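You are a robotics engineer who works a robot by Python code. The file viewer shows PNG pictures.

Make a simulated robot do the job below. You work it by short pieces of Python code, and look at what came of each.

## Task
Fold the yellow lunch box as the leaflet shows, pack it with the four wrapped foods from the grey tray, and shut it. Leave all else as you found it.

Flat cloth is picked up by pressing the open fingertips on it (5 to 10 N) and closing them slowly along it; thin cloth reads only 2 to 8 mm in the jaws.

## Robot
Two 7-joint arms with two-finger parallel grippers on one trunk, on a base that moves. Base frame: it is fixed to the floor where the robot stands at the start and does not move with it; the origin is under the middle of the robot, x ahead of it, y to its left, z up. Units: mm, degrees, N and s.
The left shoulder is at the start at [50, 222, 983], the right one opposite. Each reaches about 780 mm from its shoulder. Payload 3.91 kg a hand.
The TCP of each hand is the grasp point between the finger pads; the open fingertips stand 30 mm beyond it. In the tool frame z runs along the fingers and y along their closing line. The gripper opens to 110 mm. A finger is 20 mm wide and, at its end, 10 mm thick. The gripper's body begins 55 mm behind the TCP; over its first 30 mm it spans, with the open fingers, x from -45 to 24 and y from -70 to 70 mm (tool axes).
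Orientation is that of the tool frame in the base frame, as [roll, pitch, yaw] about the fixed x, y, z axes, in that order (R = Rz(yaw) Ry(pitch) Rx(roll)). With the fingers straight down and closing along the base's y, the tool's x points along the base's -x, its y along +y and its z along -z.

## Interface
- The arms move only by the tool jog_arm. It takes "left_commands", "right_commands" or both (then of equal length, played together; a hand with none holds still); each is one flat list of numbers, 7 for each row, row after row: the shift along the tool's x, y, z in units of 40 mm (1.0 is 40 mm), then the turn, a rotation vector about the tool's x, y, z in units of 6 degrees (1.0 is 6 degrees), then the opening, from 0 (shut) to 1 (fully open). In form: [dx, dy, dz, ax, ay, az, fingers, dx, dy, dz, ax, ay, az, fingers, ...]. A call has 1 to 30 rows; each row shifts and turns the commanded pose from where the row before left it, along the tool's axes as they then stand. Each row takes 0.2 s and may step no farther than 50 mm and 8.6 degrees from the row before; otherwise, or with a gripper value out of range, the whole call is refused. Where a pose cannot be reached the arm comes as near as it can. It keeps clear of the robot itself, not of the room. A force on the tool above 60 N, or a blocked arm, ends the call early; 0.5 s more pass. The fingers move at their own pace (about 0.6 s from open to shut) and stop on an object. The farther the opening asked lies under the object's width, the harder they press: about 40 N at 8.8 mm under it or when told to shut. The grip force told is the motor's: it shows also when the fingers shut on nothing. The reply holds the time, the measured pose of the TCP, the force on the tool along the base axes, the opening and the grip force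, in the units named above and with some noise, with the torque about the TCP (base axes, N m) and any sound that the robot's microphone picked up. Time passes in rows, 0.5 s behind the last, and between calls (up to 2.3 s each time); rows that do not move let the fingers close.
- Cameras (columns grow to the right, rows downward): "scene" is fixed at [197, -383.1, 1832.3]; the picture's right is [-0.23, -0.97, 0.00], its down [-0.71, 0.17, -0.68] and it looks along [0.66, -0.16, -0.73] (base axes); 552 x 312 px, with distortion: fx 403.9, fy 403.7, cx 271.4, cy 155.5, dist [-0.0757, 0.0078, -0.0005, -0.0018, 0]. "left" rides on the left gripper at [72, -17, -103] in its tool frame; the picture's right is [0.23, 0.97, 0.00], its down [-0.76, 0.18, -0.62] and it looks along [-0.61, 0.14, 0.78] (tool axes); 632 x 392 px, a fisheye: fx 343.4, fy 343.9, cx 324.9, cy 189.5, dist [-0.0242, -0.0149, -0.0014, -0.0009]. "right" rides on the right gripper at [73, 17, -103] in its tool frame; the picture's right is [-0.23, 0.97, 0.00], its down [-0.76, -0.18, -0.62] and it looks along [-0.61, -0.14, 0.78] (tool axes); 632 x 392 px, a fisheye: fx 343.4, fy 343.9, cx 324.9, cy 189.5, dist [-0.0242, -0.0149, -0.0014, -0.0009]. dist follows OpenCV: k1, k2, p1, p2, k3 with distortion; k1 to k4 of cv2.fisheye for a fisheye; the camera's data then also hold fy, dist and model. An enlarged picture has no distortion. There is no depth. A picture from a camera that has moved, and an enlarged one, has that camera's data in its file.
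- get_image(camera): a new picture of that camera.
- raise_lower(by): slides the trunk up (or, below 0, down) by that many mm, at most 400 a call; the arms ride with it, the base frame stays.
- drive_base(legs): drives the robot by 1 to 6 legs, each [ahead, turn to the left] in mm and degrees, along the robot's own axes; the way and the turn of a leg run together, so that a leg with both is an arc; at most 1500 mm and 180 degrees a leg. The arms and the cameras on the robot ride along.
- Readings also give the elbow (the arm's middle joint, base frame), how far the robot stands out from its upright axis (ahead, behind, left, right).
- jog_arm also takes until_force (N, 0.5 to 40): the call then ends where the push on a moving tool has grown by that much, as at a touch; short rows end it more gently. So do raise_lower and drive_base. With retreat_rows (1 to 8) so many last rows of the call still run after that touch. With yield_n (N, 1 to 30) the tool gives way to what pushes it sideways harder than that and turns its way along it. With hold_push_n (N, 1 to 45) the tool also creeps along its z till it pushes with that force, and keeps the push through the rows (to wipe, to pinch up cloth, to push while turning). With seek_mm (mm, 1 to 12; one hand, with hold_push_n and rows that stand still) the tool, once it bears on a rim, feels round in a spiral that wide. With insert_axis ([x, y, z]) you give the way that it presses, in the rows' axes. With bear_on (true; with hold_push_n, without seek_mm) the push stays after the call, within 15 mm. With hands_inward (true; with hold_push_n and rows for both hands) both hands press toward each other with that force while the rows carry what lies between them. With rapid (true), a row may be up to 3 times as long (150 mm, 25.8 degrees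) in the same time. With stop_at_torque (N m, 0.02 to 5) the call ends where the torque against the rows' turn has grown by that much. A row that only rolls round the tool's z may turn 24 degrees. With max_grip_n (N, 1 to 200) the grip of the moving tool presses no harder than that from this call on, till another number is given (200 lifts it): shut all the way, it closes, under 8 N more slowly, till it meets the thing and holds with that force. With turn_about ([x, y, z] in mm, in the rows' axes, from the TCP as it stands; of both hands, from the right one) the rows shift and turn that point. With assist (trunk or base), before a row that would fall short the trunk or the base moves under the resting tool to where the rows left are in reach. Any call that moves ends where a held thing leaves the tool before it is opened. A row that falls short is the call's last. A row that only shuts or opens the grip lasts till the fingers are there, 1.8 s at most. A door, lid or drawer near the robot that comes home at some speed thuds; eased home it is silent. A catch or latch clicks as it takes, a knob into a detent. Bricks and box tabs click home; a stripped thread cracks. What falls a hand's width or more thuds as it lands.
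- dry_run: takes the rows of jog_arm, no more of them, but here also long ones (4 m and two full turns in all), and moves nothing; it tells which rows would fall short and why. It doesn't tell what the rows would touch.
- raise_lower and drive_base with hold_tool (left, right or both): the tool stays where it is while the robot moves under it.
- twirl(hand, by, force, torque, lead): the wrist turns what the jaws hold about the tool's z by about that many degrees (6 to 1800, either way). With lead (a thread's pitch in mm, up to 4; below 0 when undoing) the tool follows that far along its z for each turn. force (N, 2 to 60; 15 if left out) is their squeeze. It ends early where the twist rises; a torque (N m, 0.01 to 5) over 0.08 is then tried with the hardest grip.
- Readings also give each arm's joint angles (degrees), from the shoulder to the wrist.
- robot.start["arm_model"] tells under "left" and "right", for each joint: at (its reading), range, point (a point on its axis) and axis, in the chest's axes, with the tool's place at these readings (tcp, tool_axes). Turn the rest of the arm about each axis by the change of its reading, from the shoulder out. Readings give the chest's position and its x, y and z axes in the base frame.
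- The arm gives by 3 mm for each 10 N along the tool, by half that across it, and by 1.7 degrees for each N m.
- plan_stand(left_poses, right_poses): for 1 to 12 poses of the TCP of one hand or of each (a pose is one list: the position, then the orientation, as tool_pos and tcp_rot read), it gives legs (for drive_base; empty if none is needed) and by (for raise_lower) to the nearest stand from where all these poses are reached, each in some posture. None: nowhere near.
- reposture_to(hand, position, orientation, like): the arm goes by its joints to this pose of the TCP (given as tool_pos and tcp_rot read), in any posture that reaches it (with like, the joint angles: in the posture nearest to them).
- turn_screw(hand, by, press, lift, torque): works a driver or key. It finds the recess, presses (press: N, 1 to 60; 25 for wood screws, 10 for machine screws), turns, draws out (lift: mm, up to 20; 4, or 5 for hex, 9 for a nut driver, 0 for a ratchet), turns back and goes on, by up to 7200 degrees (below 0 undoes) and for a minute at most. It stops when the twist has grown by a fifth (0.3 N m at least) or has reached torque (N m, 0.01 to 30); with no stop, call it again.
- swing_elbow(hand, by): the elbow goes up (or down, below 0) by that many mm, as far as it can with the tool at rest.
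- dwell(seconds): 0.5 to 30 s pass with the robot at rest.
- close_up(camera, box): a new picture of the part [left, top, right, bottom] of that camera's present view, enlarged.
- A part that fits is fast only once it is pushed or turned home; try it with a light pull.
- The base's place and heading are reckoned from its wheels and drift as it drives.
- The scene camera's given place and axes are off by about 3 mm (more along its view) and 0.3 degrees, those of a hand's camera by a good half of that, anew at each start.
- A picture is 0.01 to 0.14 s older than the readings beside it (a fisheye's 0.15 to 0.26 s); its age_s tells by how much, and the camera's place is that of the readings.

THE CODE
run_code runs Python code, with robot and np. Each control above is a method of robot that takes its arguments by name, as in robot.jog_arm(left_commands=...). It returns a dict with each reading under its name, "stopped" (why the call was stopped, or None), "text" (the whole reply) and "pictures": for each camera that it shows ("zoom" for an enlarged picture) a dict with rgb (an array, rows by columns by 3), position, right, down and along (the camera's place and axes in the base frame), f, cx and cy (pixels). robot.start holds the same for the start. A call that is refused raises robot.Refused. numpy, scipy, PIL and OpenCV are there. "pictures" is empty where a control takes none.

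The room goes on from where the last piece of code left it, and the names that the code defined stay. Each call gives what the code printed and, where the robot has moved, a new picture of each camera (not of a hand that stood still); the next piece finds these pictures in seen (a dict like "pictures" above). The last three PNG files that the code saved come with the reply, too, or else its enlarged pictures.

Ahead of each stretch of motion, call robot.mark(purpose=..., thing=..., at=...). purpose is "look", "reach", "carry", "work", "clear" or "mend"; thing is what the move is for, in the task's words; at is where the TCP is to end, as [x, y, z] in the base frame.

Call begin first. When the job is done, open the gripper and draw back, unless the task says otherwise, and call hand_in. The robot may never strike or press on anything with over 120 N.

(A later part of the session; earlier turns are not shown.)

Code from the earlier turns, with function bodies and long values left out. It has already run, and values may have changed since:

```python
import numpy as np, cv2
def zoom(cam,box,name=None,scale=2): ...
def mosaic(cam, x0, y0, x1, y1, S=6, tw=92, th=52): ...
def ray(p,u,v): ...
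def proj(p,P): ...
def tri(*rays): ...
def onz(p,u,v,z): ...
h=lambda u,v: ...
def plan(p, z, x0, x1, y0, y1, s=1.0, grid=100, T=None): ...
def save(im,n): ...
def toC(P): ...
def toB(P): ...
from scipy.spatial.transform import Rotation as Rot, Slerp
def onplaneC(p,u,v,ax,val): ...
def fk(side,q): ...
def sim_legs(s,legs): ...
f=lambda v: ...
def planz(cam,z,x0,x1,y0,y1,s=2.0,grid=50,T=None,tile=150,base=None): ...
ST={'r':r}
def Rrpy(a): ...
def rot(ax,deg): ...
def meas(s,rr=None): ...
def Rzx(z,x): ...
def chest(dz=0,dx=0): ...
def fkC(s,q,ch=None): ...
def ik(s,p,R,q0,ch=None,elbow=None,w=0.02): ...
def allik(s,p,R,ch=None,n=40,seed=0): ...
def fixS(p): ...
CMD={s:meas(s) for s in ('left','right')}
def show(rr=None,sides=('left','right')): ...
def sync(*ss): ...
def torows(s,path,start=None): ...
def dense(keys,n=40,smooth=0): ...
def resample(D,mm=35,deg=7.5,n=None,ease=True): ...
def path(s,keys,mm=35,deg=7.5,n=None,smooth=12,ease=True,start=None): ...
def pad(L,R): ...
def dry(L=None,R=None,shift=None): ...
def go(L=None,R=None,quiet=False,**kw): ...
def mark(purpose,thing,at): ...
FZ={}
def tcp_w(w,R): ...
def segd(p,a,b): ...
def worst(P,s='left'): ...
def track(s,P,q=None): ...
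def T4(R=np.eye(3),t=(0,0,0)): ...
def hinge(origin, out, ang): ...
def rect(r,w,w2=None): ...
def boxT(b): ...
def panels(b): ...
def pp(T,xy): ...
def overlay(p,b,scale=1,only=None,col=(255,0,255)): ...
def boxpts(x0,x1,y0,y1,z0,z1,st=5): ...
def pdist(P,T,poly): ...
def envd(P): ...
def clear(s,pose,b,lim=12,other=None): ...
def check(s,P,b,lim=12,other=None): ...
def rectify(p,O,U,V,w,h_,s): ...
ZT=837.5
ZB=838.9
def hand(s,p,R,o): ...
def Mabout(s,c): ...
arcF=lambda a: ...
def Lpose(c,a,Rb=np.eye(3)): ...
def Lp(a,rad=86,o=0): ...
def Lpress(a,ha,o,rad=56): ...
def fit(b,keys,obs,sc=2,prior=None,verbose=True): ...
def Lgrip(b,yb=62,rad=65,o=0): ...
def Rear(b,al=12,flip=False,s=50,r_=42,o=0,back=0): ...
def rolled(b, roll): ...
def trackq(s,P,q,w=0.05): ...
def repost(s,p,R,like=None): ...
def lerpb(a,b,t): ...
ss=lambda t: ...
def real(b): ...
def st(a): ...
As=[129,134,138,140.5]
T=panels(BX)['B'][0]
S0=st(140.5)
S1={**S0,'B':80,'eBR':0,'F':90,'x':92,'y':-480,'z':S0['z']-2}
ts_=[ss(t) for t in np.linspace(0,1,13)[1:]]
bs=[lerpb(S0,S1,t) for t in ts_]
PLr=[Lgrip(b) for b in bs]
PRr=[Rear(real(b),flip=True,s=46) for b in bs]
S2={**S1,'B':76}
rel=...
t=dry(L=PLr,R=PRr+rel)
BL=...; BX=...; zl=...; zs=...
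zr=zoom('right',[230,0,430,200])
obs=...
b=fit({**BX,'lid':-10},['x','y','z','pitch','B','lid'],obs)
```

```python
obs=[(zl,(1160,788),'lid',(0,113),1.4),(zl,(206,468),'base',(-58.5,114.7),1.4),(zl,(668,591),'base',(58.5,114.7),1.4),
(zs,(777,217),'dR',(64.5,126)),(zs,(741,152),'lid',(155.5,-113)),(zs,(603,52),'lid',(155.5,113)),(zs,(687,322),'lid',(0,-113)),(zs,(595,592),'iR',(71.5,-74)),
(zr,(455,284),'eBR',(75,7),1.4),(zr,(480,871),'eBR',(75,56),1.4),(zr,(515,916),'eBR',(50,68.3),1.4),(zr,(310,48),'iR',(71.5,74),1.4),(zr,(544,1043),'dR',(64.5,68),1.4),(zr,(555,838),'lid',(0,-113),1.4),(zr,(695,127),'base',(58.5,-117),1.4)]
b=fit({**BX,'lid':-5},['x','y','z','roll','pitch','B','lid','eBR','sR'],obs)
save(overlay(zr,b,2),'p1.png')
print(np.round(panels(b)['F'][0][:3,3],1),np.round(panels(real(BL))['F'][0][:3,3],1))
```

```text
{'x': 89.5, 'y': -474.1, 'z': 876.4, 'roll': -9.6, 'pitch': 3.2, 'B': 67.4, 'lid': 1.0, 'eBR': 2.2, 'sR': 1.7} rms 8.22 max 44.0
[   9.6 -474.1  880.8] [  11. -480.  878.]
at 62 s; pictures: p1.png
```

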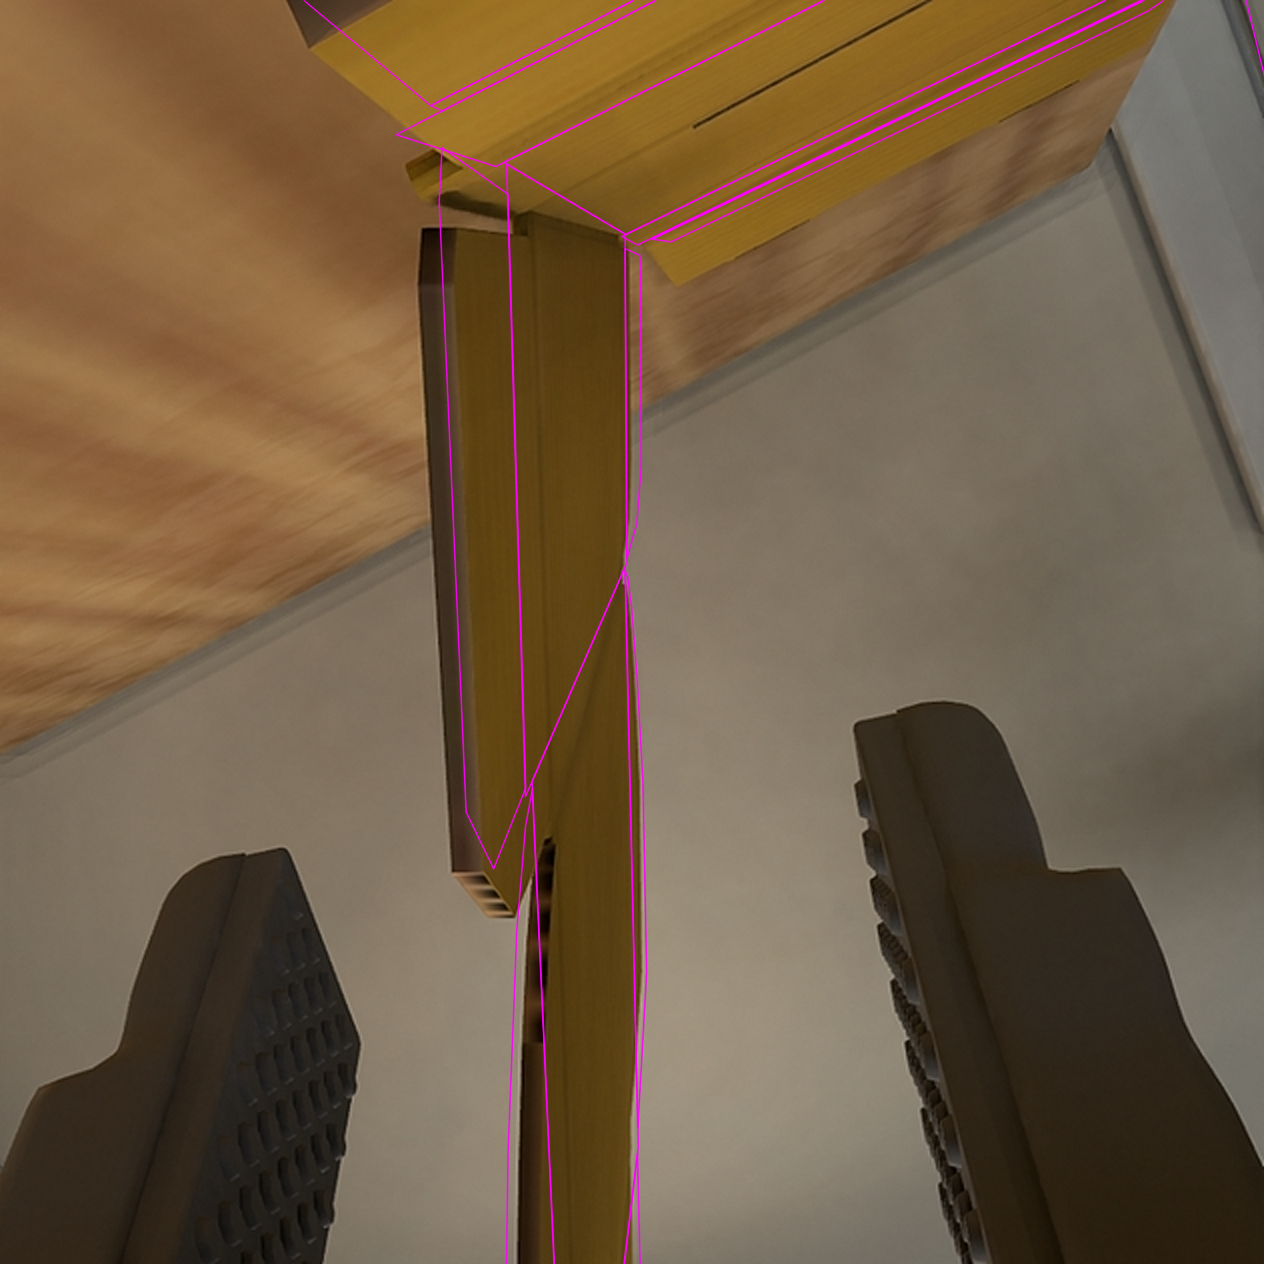

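```python
obs2=[o for i,o in enumerate(obs) if i!=12]
b=fit({**BX,'lid':-5},['x','y','z','roll','pitch','B','lid','eBR','sR'],obs2)
save(overlay(zr,b,2),'p1.png')
print(np.round(panels(b)['F'][0][:3,3],1),np.round(panels(real(BL))['F'][0][:3,3],1))
```

```text
{'x': 91.1, 'y': -478.7, 'z': 877.6, 'roll': -10.7, 'pitch': 1.3, 'B': 65.6, 'lid': 1.4, 'eBR': 0.7, 'sR': 0.1} rms 1.15 max 3.3
[  11.1 -478.7  879.4] [  11. -480.  878.]
at 62 s; pictures: p1.png
```

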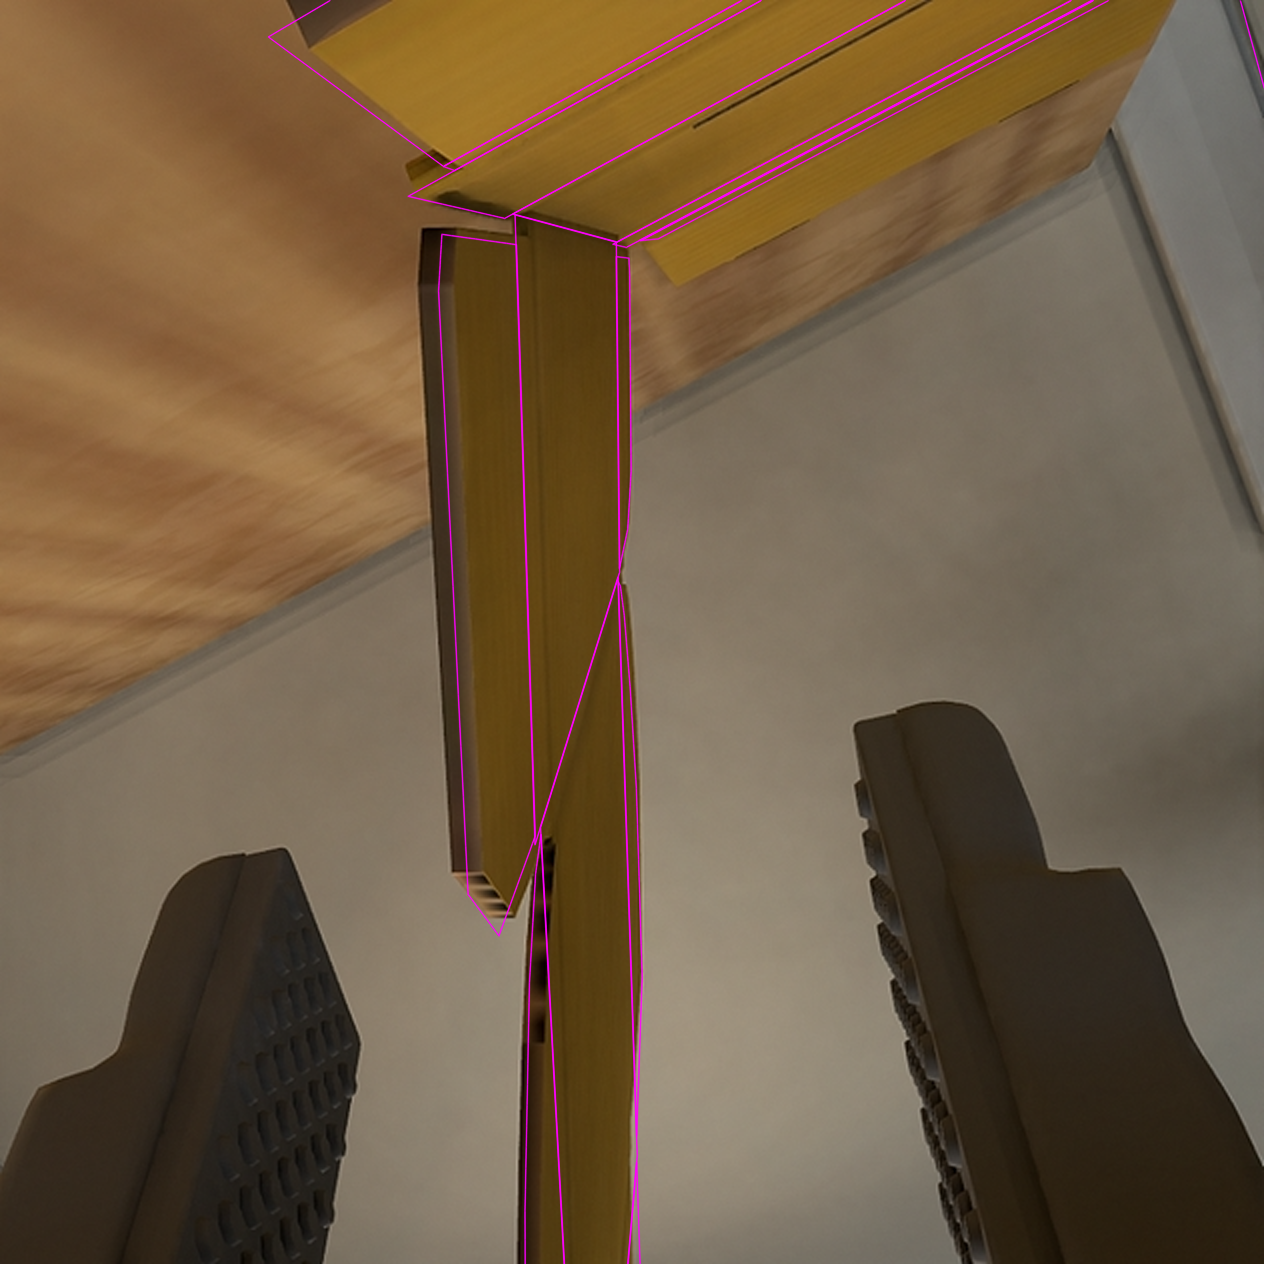

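```python
BX={**b,'F':90-b['pitch'],'sR':0,'eBR':0,'lid':0}
TIP=np.array([[x,y,z] for x in (-10,10) for y,z in ((-10,26),(-7,30),(7,30),(10,26))],float)
def touch(b,n,pt,R,gap=0.0,o=0,tip=TIP,side=-1):
    """TCP pose with the closed fingertip on panel n's outer (side=-1) face, tip centre over pt"""
    T=panels(b)[n][0]; nrm=T[:3,2]*(-side)     # direction of push
    c=pp(T,pt)[0]-nrm*(1.4+gap); ctr=np.array([0,tip[:,1].mean(),30.])
    sup=(((tip-ctr)@R.T)@nrm).max()
    return (c-nrm*sup-R@ctr,R,o)
def Rside(b,inc=25,yaw=0,sg=1):
    Rb=boxT(b)[:3,:3]; z=rot('z',yaw*sg)@np.array([0,sg*np.cos(np.radians(inc)),-np.sin(np.radians(inc))])
    return Rb@Rzx(z,[1,0,0])
def earst(phi): return {**BX,'eBR':phi,'B':66+np.interp(phi,[0,15,45,90,140],[0,6,10,2,-4])}
Re=Rside(BX,22)
start=touch(BX,'eBR',(58,40),Re,gap=5)
keys=[(CMD['right'][0]+[22,-6,-4],rot('y',-50)@CMD['right'][1],0),(start[0]+[3,-28,9],Re,0),start]
P1=path('right',keys,mm=30,deg=8)
phis=[4,14,27,41,55,69,83,97,110,122,132,139]
P2=[touch(earst(f),'eBR',(57,40),Re) for f in phis]
out=(touch(earst(75),'eBR',(45,42),Re,gap=28)[0],Re,0)
P3=path('right',[(P2[-1][0]-Re[:,2]*45+[-4,0,-6],Re,0),(out[0]+[-12,-30,10],Re,0)],start=P2[-1],mm=28)
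print(len(P1),len(P2),len(P3))
check('right',P1,BX,6); print('--'); check('right',P2,[earst(f) for f in phis],8,Lgrip(BL)); print('--'); check('right',P3,{**BX,'eBR':70},5)
dry(R=P1+P2+P3)
```

```text
16 12 6
15 [ 207. -675.  952.] f-/eBR:4
--
0 [ 198. -674.  957.] f+/eBR:4 f-/eBR:0
1 [ 185. -674.  962.] f+/eBR:5 f-/eBR:1
2 [ 170. -671.  967.] f+/eBR:4 f-/eBR:0
3 [ 155. -664.  969.] f+/eBR:4 f-/eBR:0
4 [ 145. -654.  971.] f+/eBR:5 f-/eBR:0
5 [ 138. -640.  973.] f+/eBR:5 f-/eBR:0
6 [ 135. -624.  974.] f+/eBR:4 f-/eBR:0
7 [ 136. -610.  973.] f+/eBR:4 f-/eBR:0
8 [ 139. -598.  971.] f+/eBR:3 f-/eBR:1
9 [ 144. -588.  968.] f+/eBR:2 f-/eBR:1
10 [ 149. -580.  965.] f+/eBR:1 f-/eBR:1
11 [ 153. -576.  963.] f+/eBR:1 f-/eBR:2
--
0 [ 152. -587.  968.] f+/eBR:0 f-/eBR:0
1 [ 150. -608.  978.] f+/eBR:0 f-/eBR:0
2 [ 148. -630.  982.] f+/eBR:0 f-/eBR:0
dry: every row is in reach
at 62 s; pictures: scene
```

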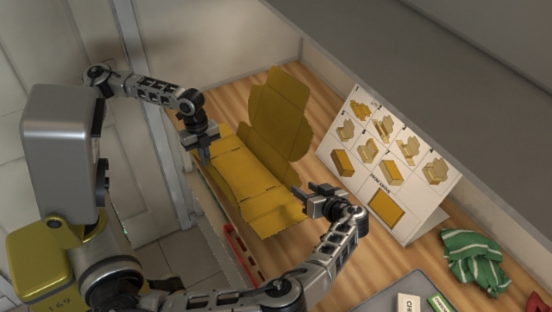

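```python
mark('work','back right ear of the yellow lunch box',P2[-1][0]); go(R=P1+P2)
BX=earst(139)
zs=fixS(zoom('scene',[190,120,330,230])); save(overlay(zs,BX,2),'p3.png')
zr=zoom('right',[130,0,530,280]); save(overlay(zr,BX,2),'p1.png')
```

```text
t 68.3 stopped None
L p [  12.9 -405.8  931.1] err [ 0.9  0.9 -0.9] [0.5 0.1 0.5] F [ 0.2  0.3 -0.7] T [0.29, 0.03, 0.19] open 2.5 40.1 
   q [112, 58, -107, 113, 108, -79, -39] elbow [-181. -156. 1129.]
R p [ 152.2 -577.2  962.7] err [-0.6 -1.4 -0.2] [-0.  -0.2  0.1] F [ 0.  -1.5  0.5] T [0.01, -0.01, -0.01] open 0.1 31.2 
   q [100, 23, -107, 73, -24, 44, 22] elbow [ -48. -941. 1111.]
  > right joints allow a turn about the tool's z of: [180.0, -210.0]
at 68 s; pictures: scene, right, p3.png, p1.png
```

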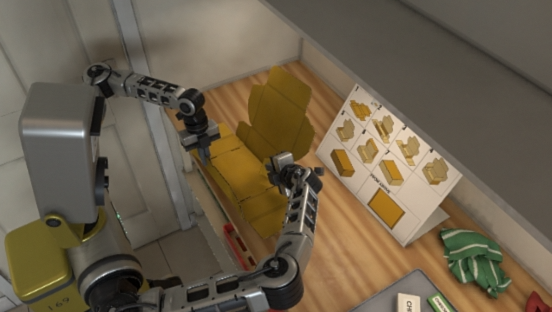

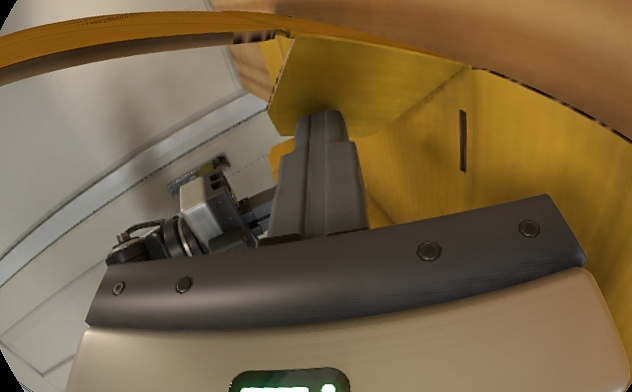

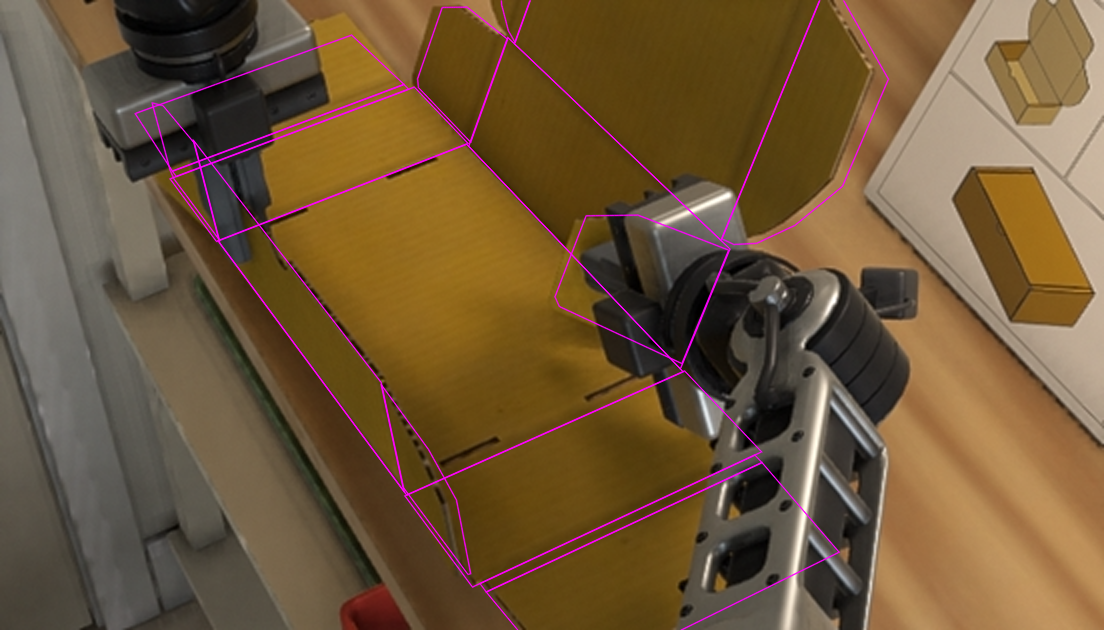

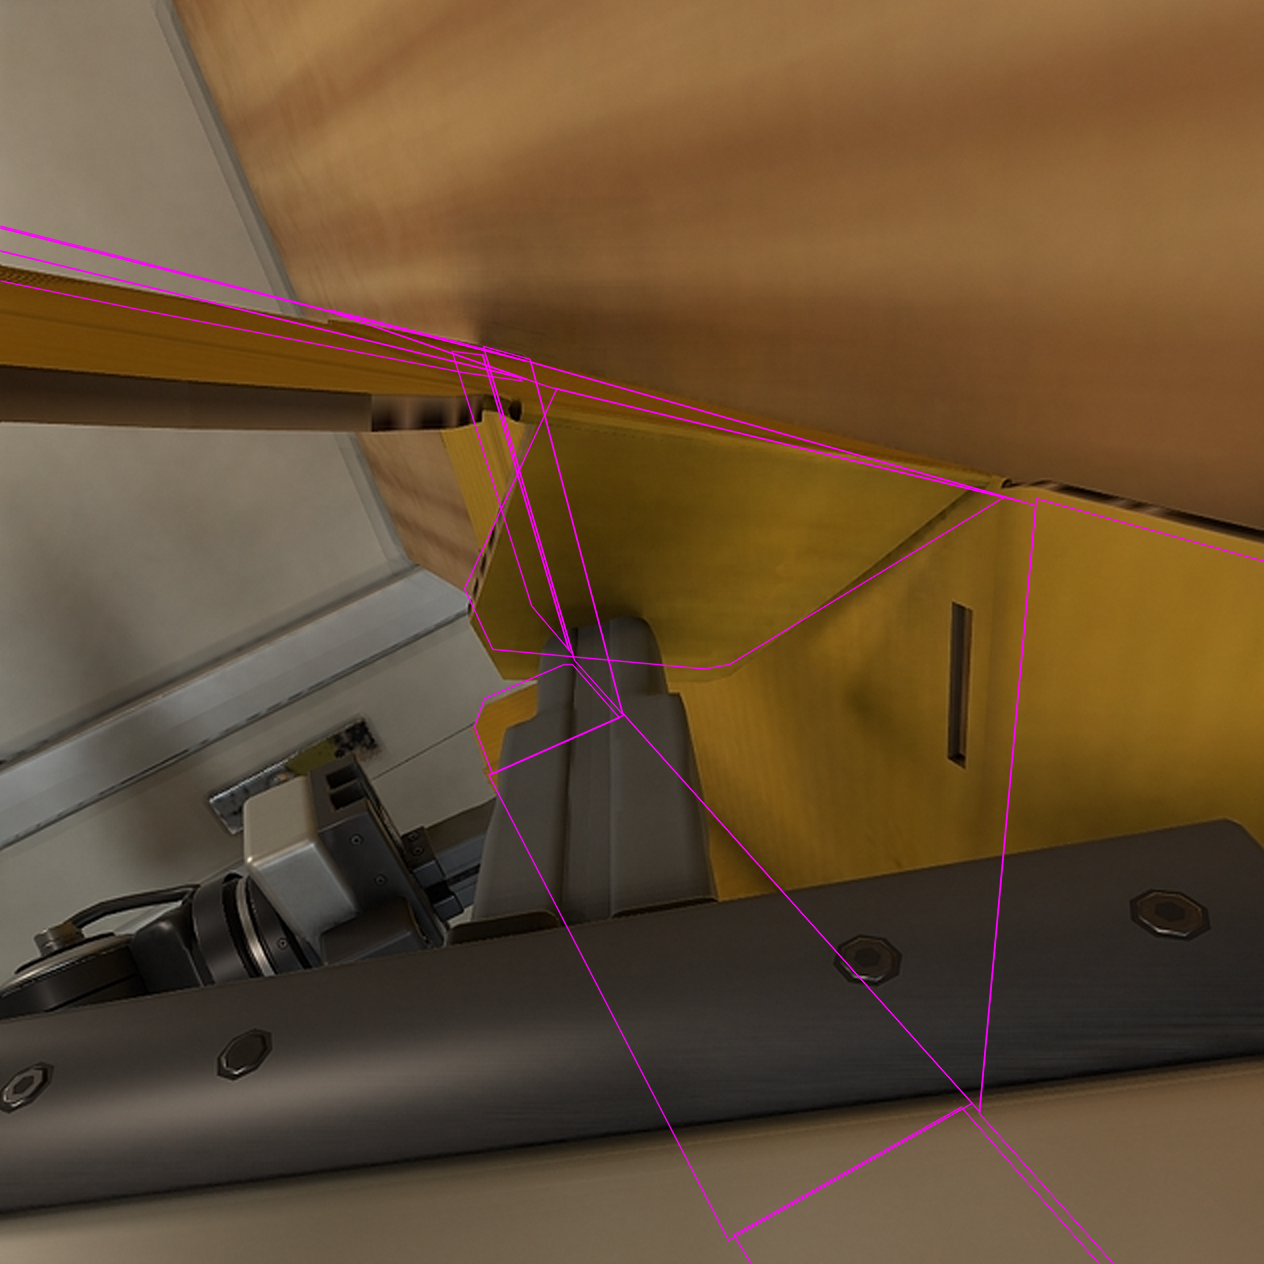

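```python
nrm=panels(BX)['eBR'][0][:3,2]
P0=[(CMD['right'][0]+nrm*3,Re,0)]
BF={**BX,'eBR':70,'B':66}
stF=touch(BF,'eFR',(58,-42),Re,gap=6)
Rb=boxT(BF)[:3,:3]
def tipto(b,xyz,R,o=0): return (boxT(b)[:3,:3]@np.array(xyz,float)+boxT(b)[:3,3]-30*R[:,2],R,o)
P3=path('right',[(P0[0][0]-Re[:,2]*50+[-6,0,-8],Re,0),tipto(BF,[10,-185,50],Re),tipto(BF,[-60,-216,48],Re),tipto(BF,[-104,-212,45],Re),stF],start=P0[0],mm=32,smooth=10)
check('right',P3,BF,6); 
phis=[4,14,27,41,55,69,83,97,110,122,132,139,142]
PF=[touch({**BF,'eFR':f},'eFR',(57,-42),Re) for f in phis]
print('--'); check('right',PF,[{**BF,'eFR':f} for f in phis],8,Lgrip(BL))
dry(R=P0+P3+PF)
mark('work','back right ear of the yellow lunch box',P0[-1][0]); 
mark('reach','front right ear of the yellow lunch box',P3[-1][0]); go(R=P0+P3)
BX=BF
zs=fixS(zoom('scene',[190,120,330,230])); save(overlay(zs,BX,2),'p3.png')
zr=zoom('right',[130,0,530,280]); save(overlay(zr,BX,2),'p1.png')
```

```text
0 [ 153. -589.  968.] f+/eBR:0 f-/eBR:0
1 [ 147. -616.  979.] f+/eBR:0 f-/eBR:0
2 [ 131. -640.  979.] f+/eBR:4 f-/eBR:0
--
0 [   4. -672.  970.] f+/eFR:2 f-/eFR:1
1 [  14. -672.  970.] f+/eFR:2 f-/eFR:1
2 [  28. -670.  970.] f+/eFR:3 f-/eFR:1
3 [  41. -664.  969.] f+/eFR:3 f-/eFR:1
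4 [  53. -655.  967.] f+/eFR:4 f-/eFR:0
5 [  63. -642.  964.] f+/eFR:4 f-/eFR:0
6 [  68. -627.  961.] f+/eFR:4 f-/eFR:0
7 [  69. -613.  959.] f+/eFR:4 f-/eFR:0
8 [  68. -602.  957.] f+/eFR:4 f-/eFR:0
9 [  65. -593.  955.] f+/eFR:4 f-/eFR:0
10 [  61. -585.  954.] f+/eFR:3 f-/eFR:1
11 [  57. -579.  953.] f+/eFR:3 f-/eFR:1
12 [  55. -577.  952.] f+/eFR:3 f-/eFR:1
dry: every row is in reach
t 71.0 stopped None
L p [  12.7 -406.5  930.6] err [ 0.7  0.3 -1.4] [ 0.1 -0.2  0.2] F [-0.3  0.8 -0.3] T [0.26, -0.05, 0.02] open 2.5 39.8 
   q [112, 58, -107, 113, 108, -79, -39] elbow [-182. -155. 1128.]
R p [  -6.  -671.1  971.4] err [-0.6  1.1  1.4] [-0.  -0.2  0.1] F [ 0.4 -0.  -0.8] T [-0.01, -0.06, 0.01] open 0.1 31.1 
   q [114, 54, -118, 121, -34, 31, 34] elbow [ -144. -1073.  1137.]
  > right joints allow a turn about the tool's z of: [180.0, -230.0]
at 71 s; pictures: scene, right, p3.png, p1.png
```

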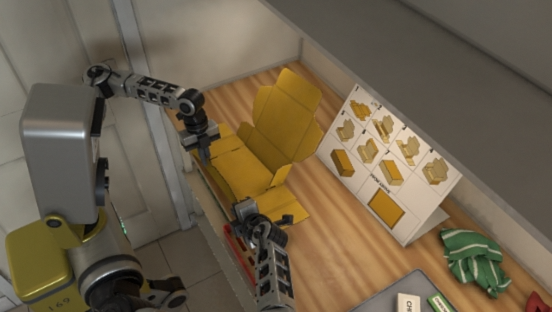

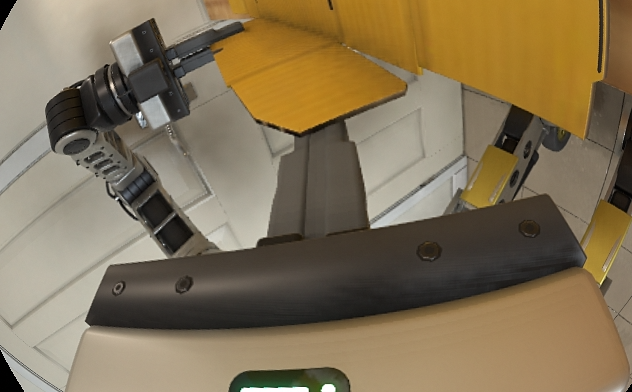

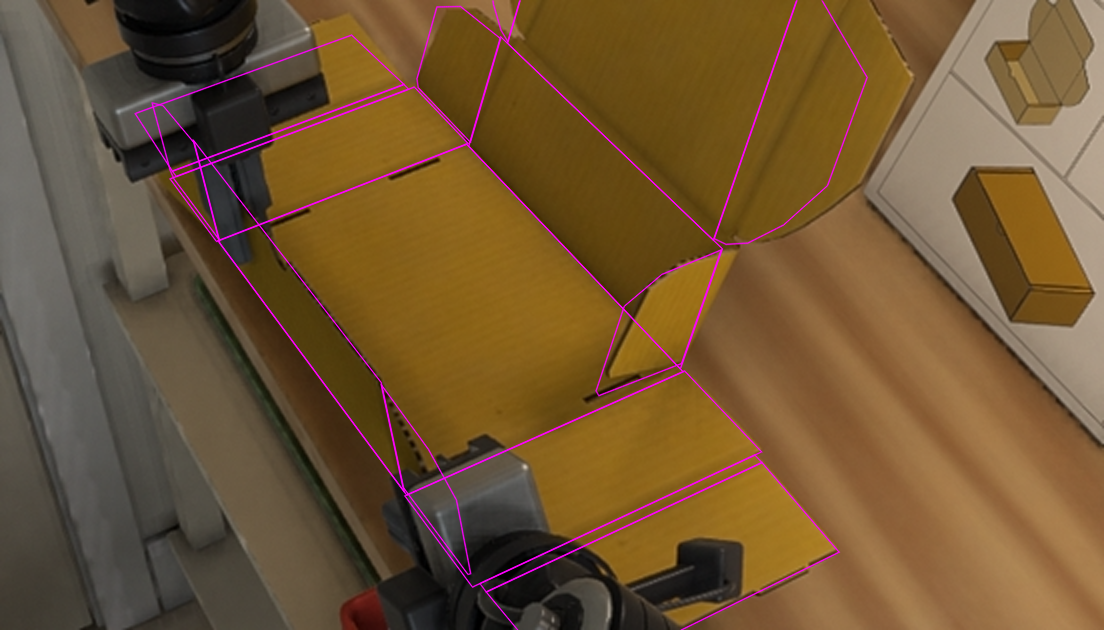

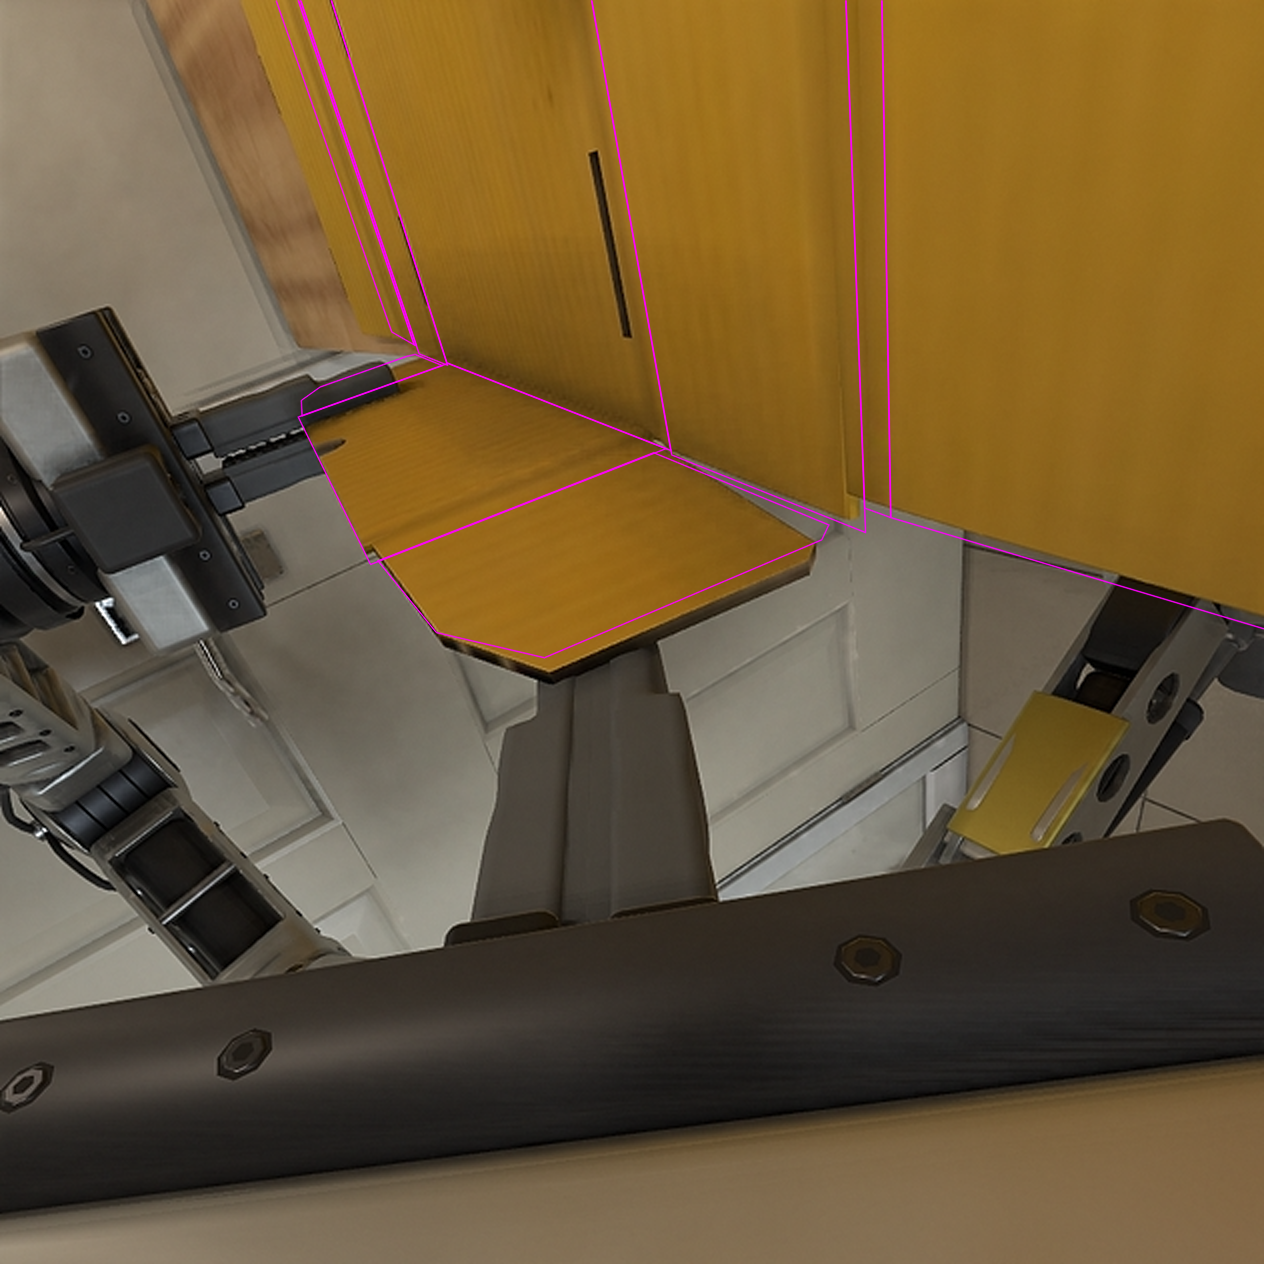

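```python
PB=path('right',[(PF[-1][0]-Re[:,2]*45+[10,0,-6],Re,0),tipto(BF,[-30,-190,55],Re)],start=PF[-1],mm=30)
check('right',PB,{**BF,'eFR':75,'B':58,'eBR':75},5)
mark('work','front right ear of the yellow lunch box',PF[-1][0]); go(R=PF)
zr=zoom('right',[130,0,530,280]); save(overlay(zr,{**BF,'eFR':142},2),'p2.png')
mark('clear','front right ear of the yellow lunch box',PB[-1][0]); go(R=PB)
BX={**BF,'eFR':75,'B':58,'eBR':75}
zs=fixS(zoom('scene',[190,100,330,230])); save(overlay(zs,BX,2),'p3.png')
zr=zoom('right',[130,0,530,280]); save(overlay(zr,BX,2),'p1.png')
```

```text
0 [  59. -590.  958.] f+/eFR:0 f-/eFR:0
1 [  65. -614.  969.] f+/eFR:0 f-/eFR:0
t 73.8 stopped None
L p [  12.6 -406.   930.8] err [ 0.6  0.7 -1.2] [0.2 0.1 0.2] F [-1.4  0.5 -0.6] T [0.32, -0.03, 0.04] open 2.5 39.8 
   q [112, 58, -107, 113, 108, -79, -39] elbow [-182. -155. 1128.]
R p [  55.5 -577.3  952.1] err [ 0.1 -0.  -0.1] [-0.  -0.2  0.1] F [ 0.4 -0.7  0. ] T [-0.04, 0.0, -0.03] open 0.1 31.0 
   q [106, 32, -113, 102, -31, 27, 33] elbow [ -71. -986. 1134.]
  > right joints allow a turn about the tool's z of: [200.0, -230.0]
t 75.2 stopped None
L p [  12.8 -406.2  930.8] err [ 0.8  0.6 -1.2] [-0.1 -0.1  0.2] F [-0.6  0.3  0. ] T [0.23, -0.02, 0.01] open 2.5 40.1 
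   q [112, 58, -107, 113, 108, -79, -39] elbow [-182. -155. 1128.]
R p [  62.7 -681.1  986.8] err [-0.7 -0.6  3.1] [-0.  -0.3  0.1] F [-0.9 -0.   0. ] T [-0.03, -0.0, 0.03] open 0.1 31.3 
   q [109, 50, -111, 104, -29, 42, 27] elbow [ -124. -1056.  1128.]
  > right joints allow a turn about the tool's z of: [180.0, -220.0]
at 75 s; pictures: scene, right, p2.png, p3.png, p1.png
```

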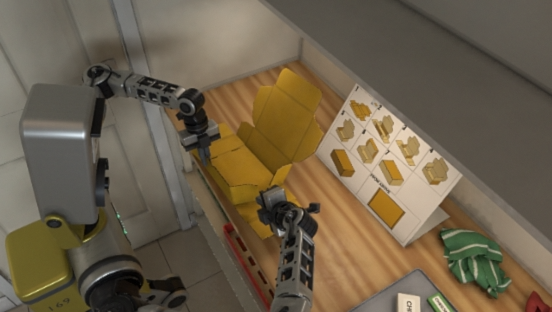

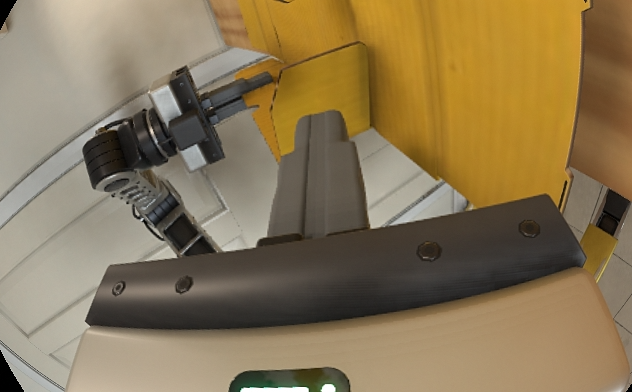

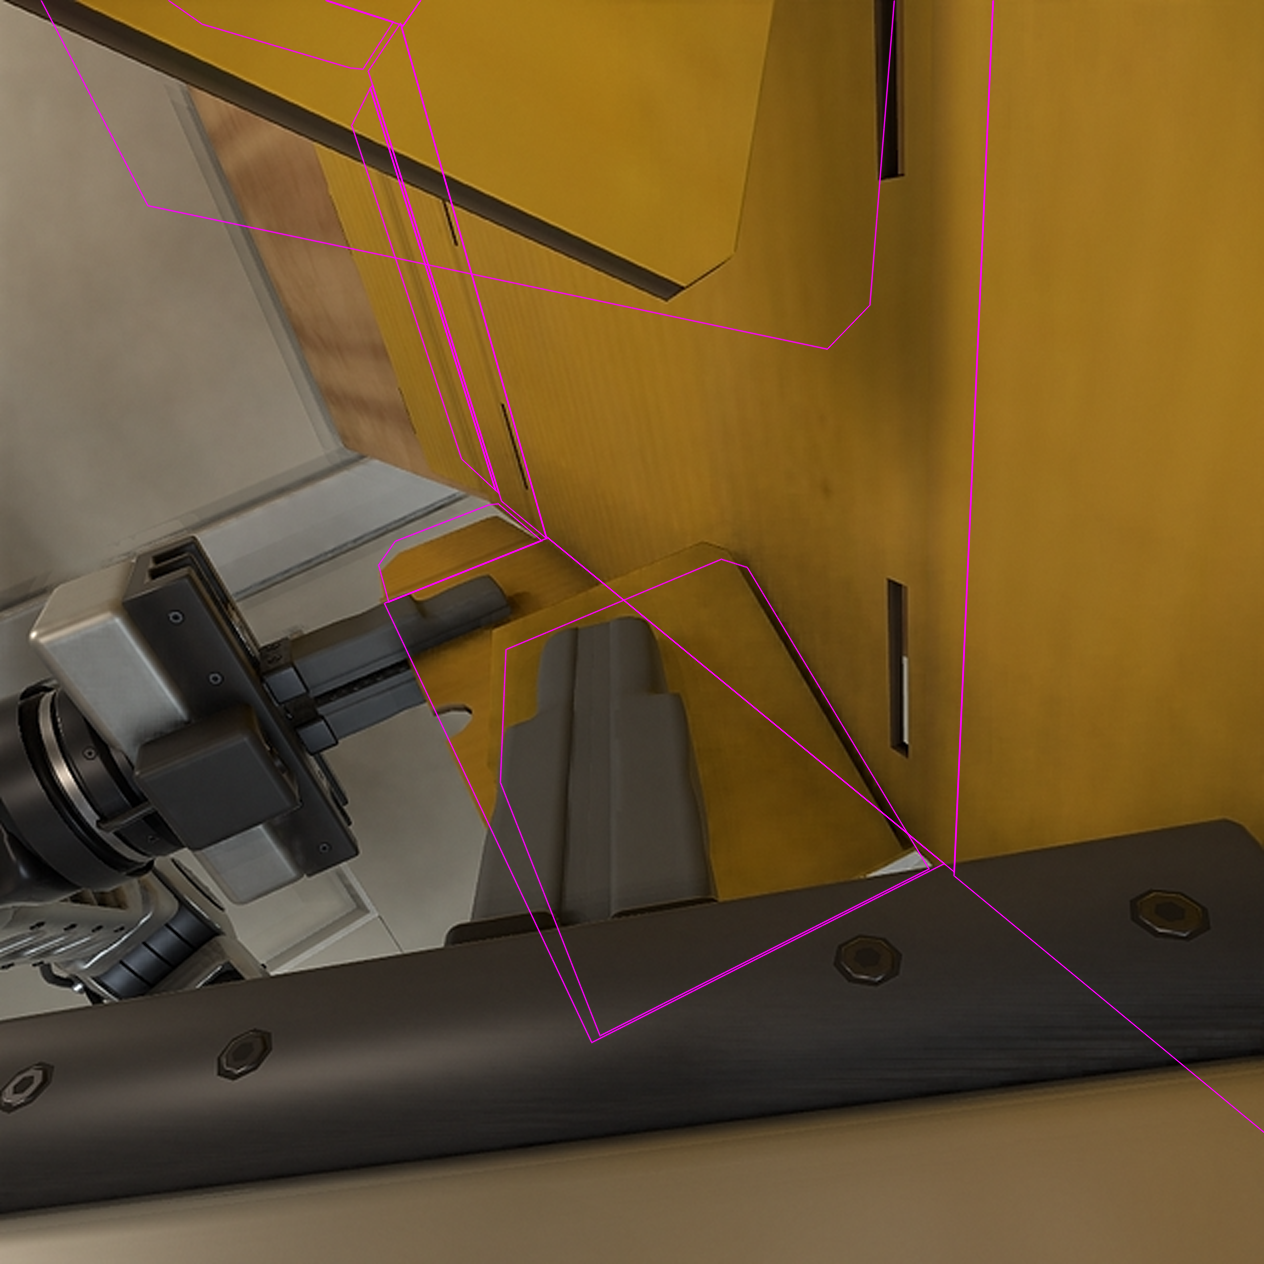

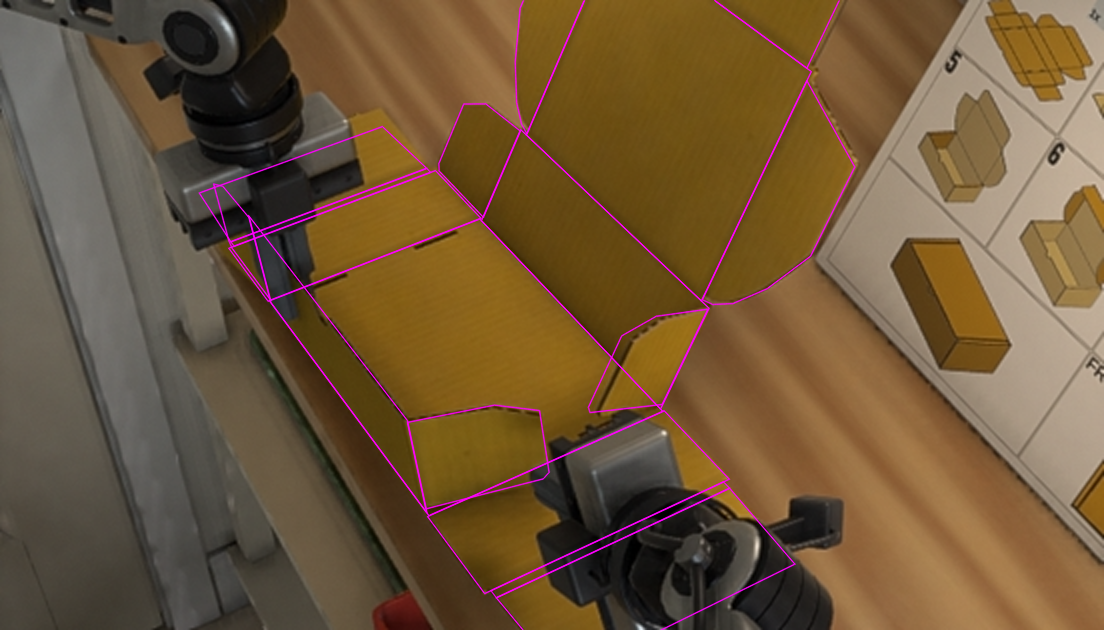

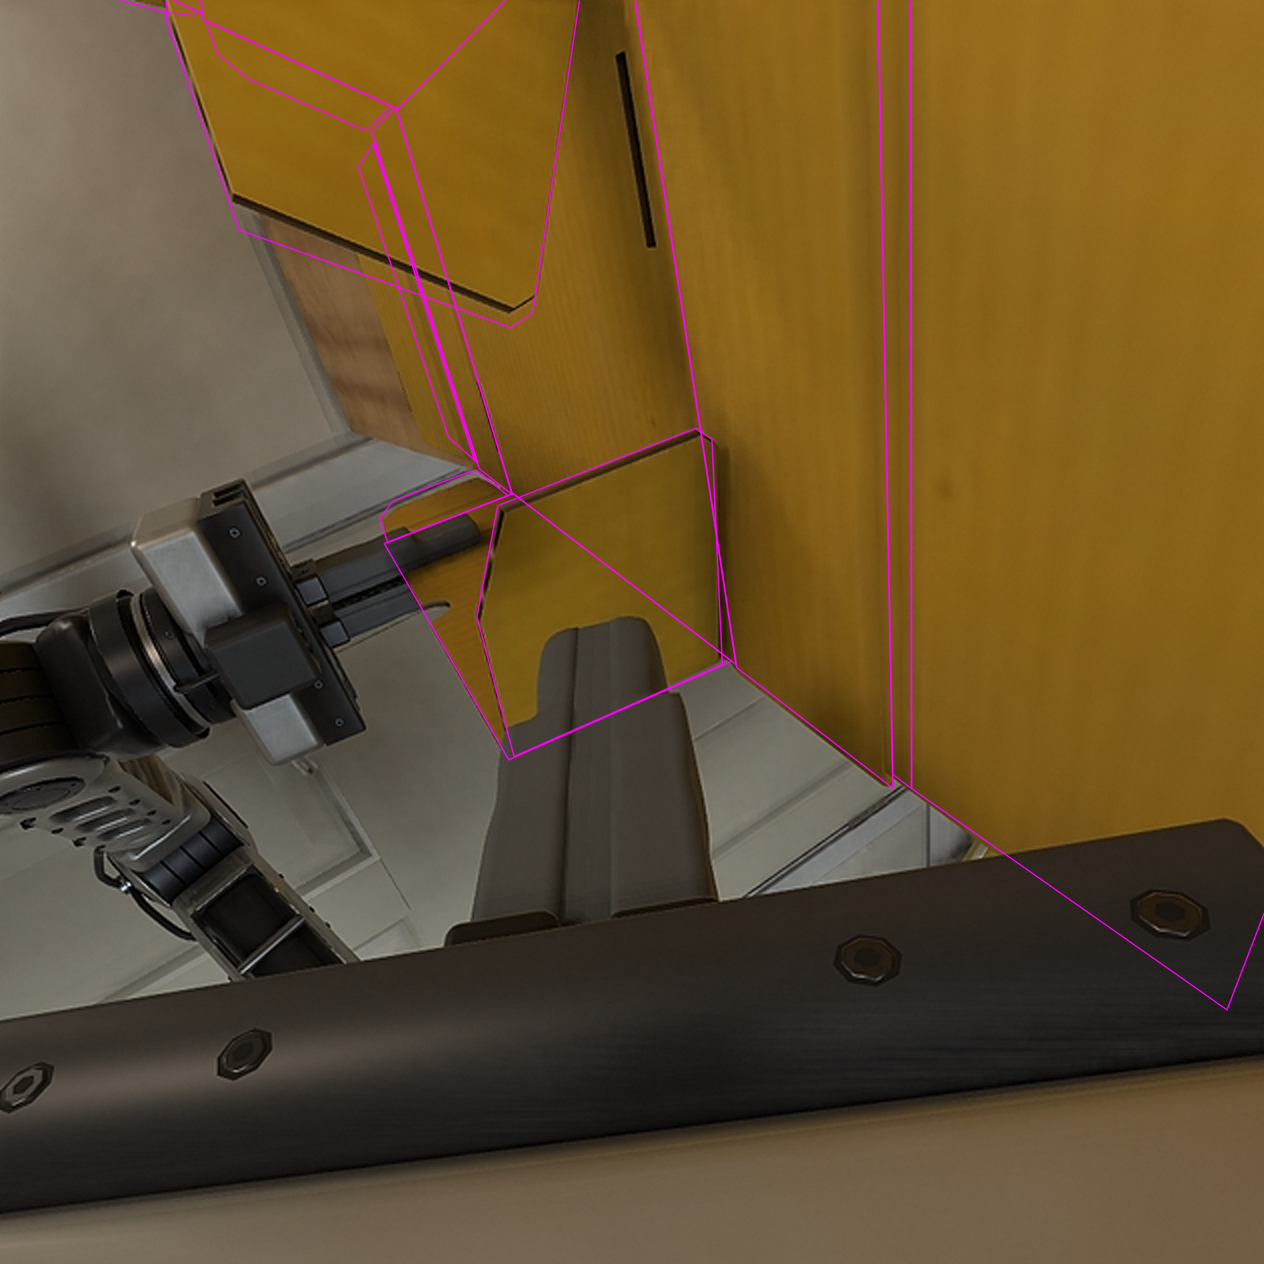

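```python
BX['B']=56
BD={**BL,'x':79,'y':-545,'z':ZB+1.2,'roll':0}
bs=[]
for t in np.linspace(0,1,7)[1:]:
    b_=lerpb(BL,BD,ss(t)); bs.append(b_)
PL1=[Lgrip(b_) for b_ in bs]
BT={**BX,'x':78,'y':-545,'z':ZB,'roll':0,'pitch':0,'F':80}
def Lear(b,xb=80,back=0,o=0,inc=25):
    Rb=boxT(b)[:3,:3]; z=np.array([0,-np.cos(np.radians(inc)),-np.sin(np.radians(inc))]); R=Rb@Rzx(z,[0,0,1])
    return tipto(b,np.array([xb,115,33])-z*back,R,o)
g=PL1[-1]
PL2=[(g[0]+[-3,0,0],g[1],20),(g[0]+[-6,0,6],g[1],40)]
preL=Lear(BT,108,back=98,o=54)
PL3=path('left',[(g[0]+[-6,10,62],rot('x',-6)@g[1],44),(g[0]+[110,115,55],rot('x',-45)@g[1],50),preL],start=PL2[-1],mm=38,deg=8)
PL4=path('left',[Lear(BT,108,o=54)],start=preL,mm=30)
check('left',PL3+PL4,BT,8)
def RsideC(b,inc,sg=1,cam=-1):
    z=np.array([0,sg*np.cos(np.radians(inc)),-np.sin(np.radians(inc))]); return Rzx(z,[cam,0,0])
BU={**BT,'B':90}
def rollabout(b,deg,yb):   # roll about the line Y_b=yb on the table
    return {**b,'roll':deg,'y':b['y']+yb-yb*np.cos(np.radians(deg)),'z':b['z']-yb*np.sin(np.radians(deg))}
BR9=rollabout(BU,-9,192)
Rr=RsideC(BU,22)
und=touch(BR9,'iR',(66,15),Rr,gap=14); preR=(und[0]+[0,-35,12],Rr,0)
Rmid=Rzx(Rr[:,2],[0,0,1])
PR=path('right',[(CMD['right'][0]+[10,-120,10],Rot.from_matrix(CMD['right'][1]).as_matrix()@rot('z',-50),0),(preR[0]+[0,-5,45],Rr@rot('z',60),0),preR],mm=30,deg=8.2)
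print(len(PL1),len(PL3),len(PR),np.round([p[1][:,0] for p in PR[::4]],1).tolist())
check('right',PR[6:],BT,15); check('right',PR[:6],[real(b_)|{'B':56,'eBR':75,'eFR':75} for b_ in bs],15)
def trayclear(s,P):
    m=1e9
    for ps in P:
        H=np.vstack(list(hand(s,*ps).values())); k=H[:,1]<-975
        if k.any(): m=min(m,H[k,2].min()-ZT)
    return m
print('over tray',trayclear('right',PR))
dry(L=PL1+PL2+PL3+PL4); dry(R=PR); print(worst(PL3))
```

```text
33 [ 186. -403.  885.] body/eBL:6
6 29 24 [[1.0, 0.0, 0.0], [0.8, 0.3, 0.5], [0.4, 0.5, 0.8], [-0.1, 0.4, 0.9], [-0.6, 0.3, 0.7], [-0.9, 0.1, 0.3]]
over tray 35.91039250063557
dry: every row is in reach
dry: every row is in reach
(-155, 126)
at 75 s; pictures: scene
```

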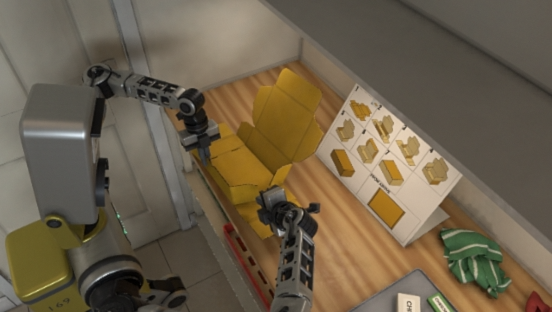

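```python
def tri2(a,b): 
    P,e=tri(ray(FZ['r'],*h(*a)),ray(FZ['l'],*h(*b))); return toC(P),e
for n,prs in dict(pork=[((497,386),(541,849)),((772,463),(672,948)),((753,547),(663,989)),((486,468),(535,884))],
   chick=[((641,806),(608,1051)),((914,922),(737,1137)),((882,992),(714,1164)),((608,875),(586,1076))],
   cheese=[((707,1096),(649,1179)),((867,1082),(721,1197)),((876,1128),(724,1219)),((716,1142),(653,1201))],
   flap=[((225,457),(412,823)),((286,440),(441,825)),((422,661),(515,954))]).items():
    print(n,[tri2(*p) for p in prs])
```

```text
pork [(array([   74.3, -1093.7,   866.3]), [0.6, 0.6]), (array([  113.1, -1036.5,   861.1]), [2.1, 2.1]), (array([  139.1, -1050.1,   861.6]), [5.9, 5.9]), (array([   95. , -1104.7,   867.9]), [0.4, 0.4])]
chick [(array([  198.1, -1101. ,   872.2]), [0.1, 0.1]), (array([  255.9, -1040.5,   861.7]), [3.4, 3.4]), (array([  276. , -1055.2,   872. ]), [0.2, 0.2]), (array([  216.4, -1116. ,   879.6]), [2.1, 2.1])]
cheese [(array([  311.9, -1123.5,   862.5]), [0.3, 0.3]), (array([  319.9, -1075. ,   856.8]), [1.2, 1.2]), (array([  341.2, -1078.6,   856.8]), [0.4, 0.4]), (array([  333. , -1128.1,   862. ]), [1.0, 1.0])]
flap [(array([   80.8, -1171. ,   861.4]), [0.3, 0.3]), (array([   77.7, -1152.2,   863.4]), [1.2, 1.2]), (array([  147.6, -1146.7,   861. ]), [0.3, 0.3])]
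at 75 s; pictures: none, as the robot has not moved
```

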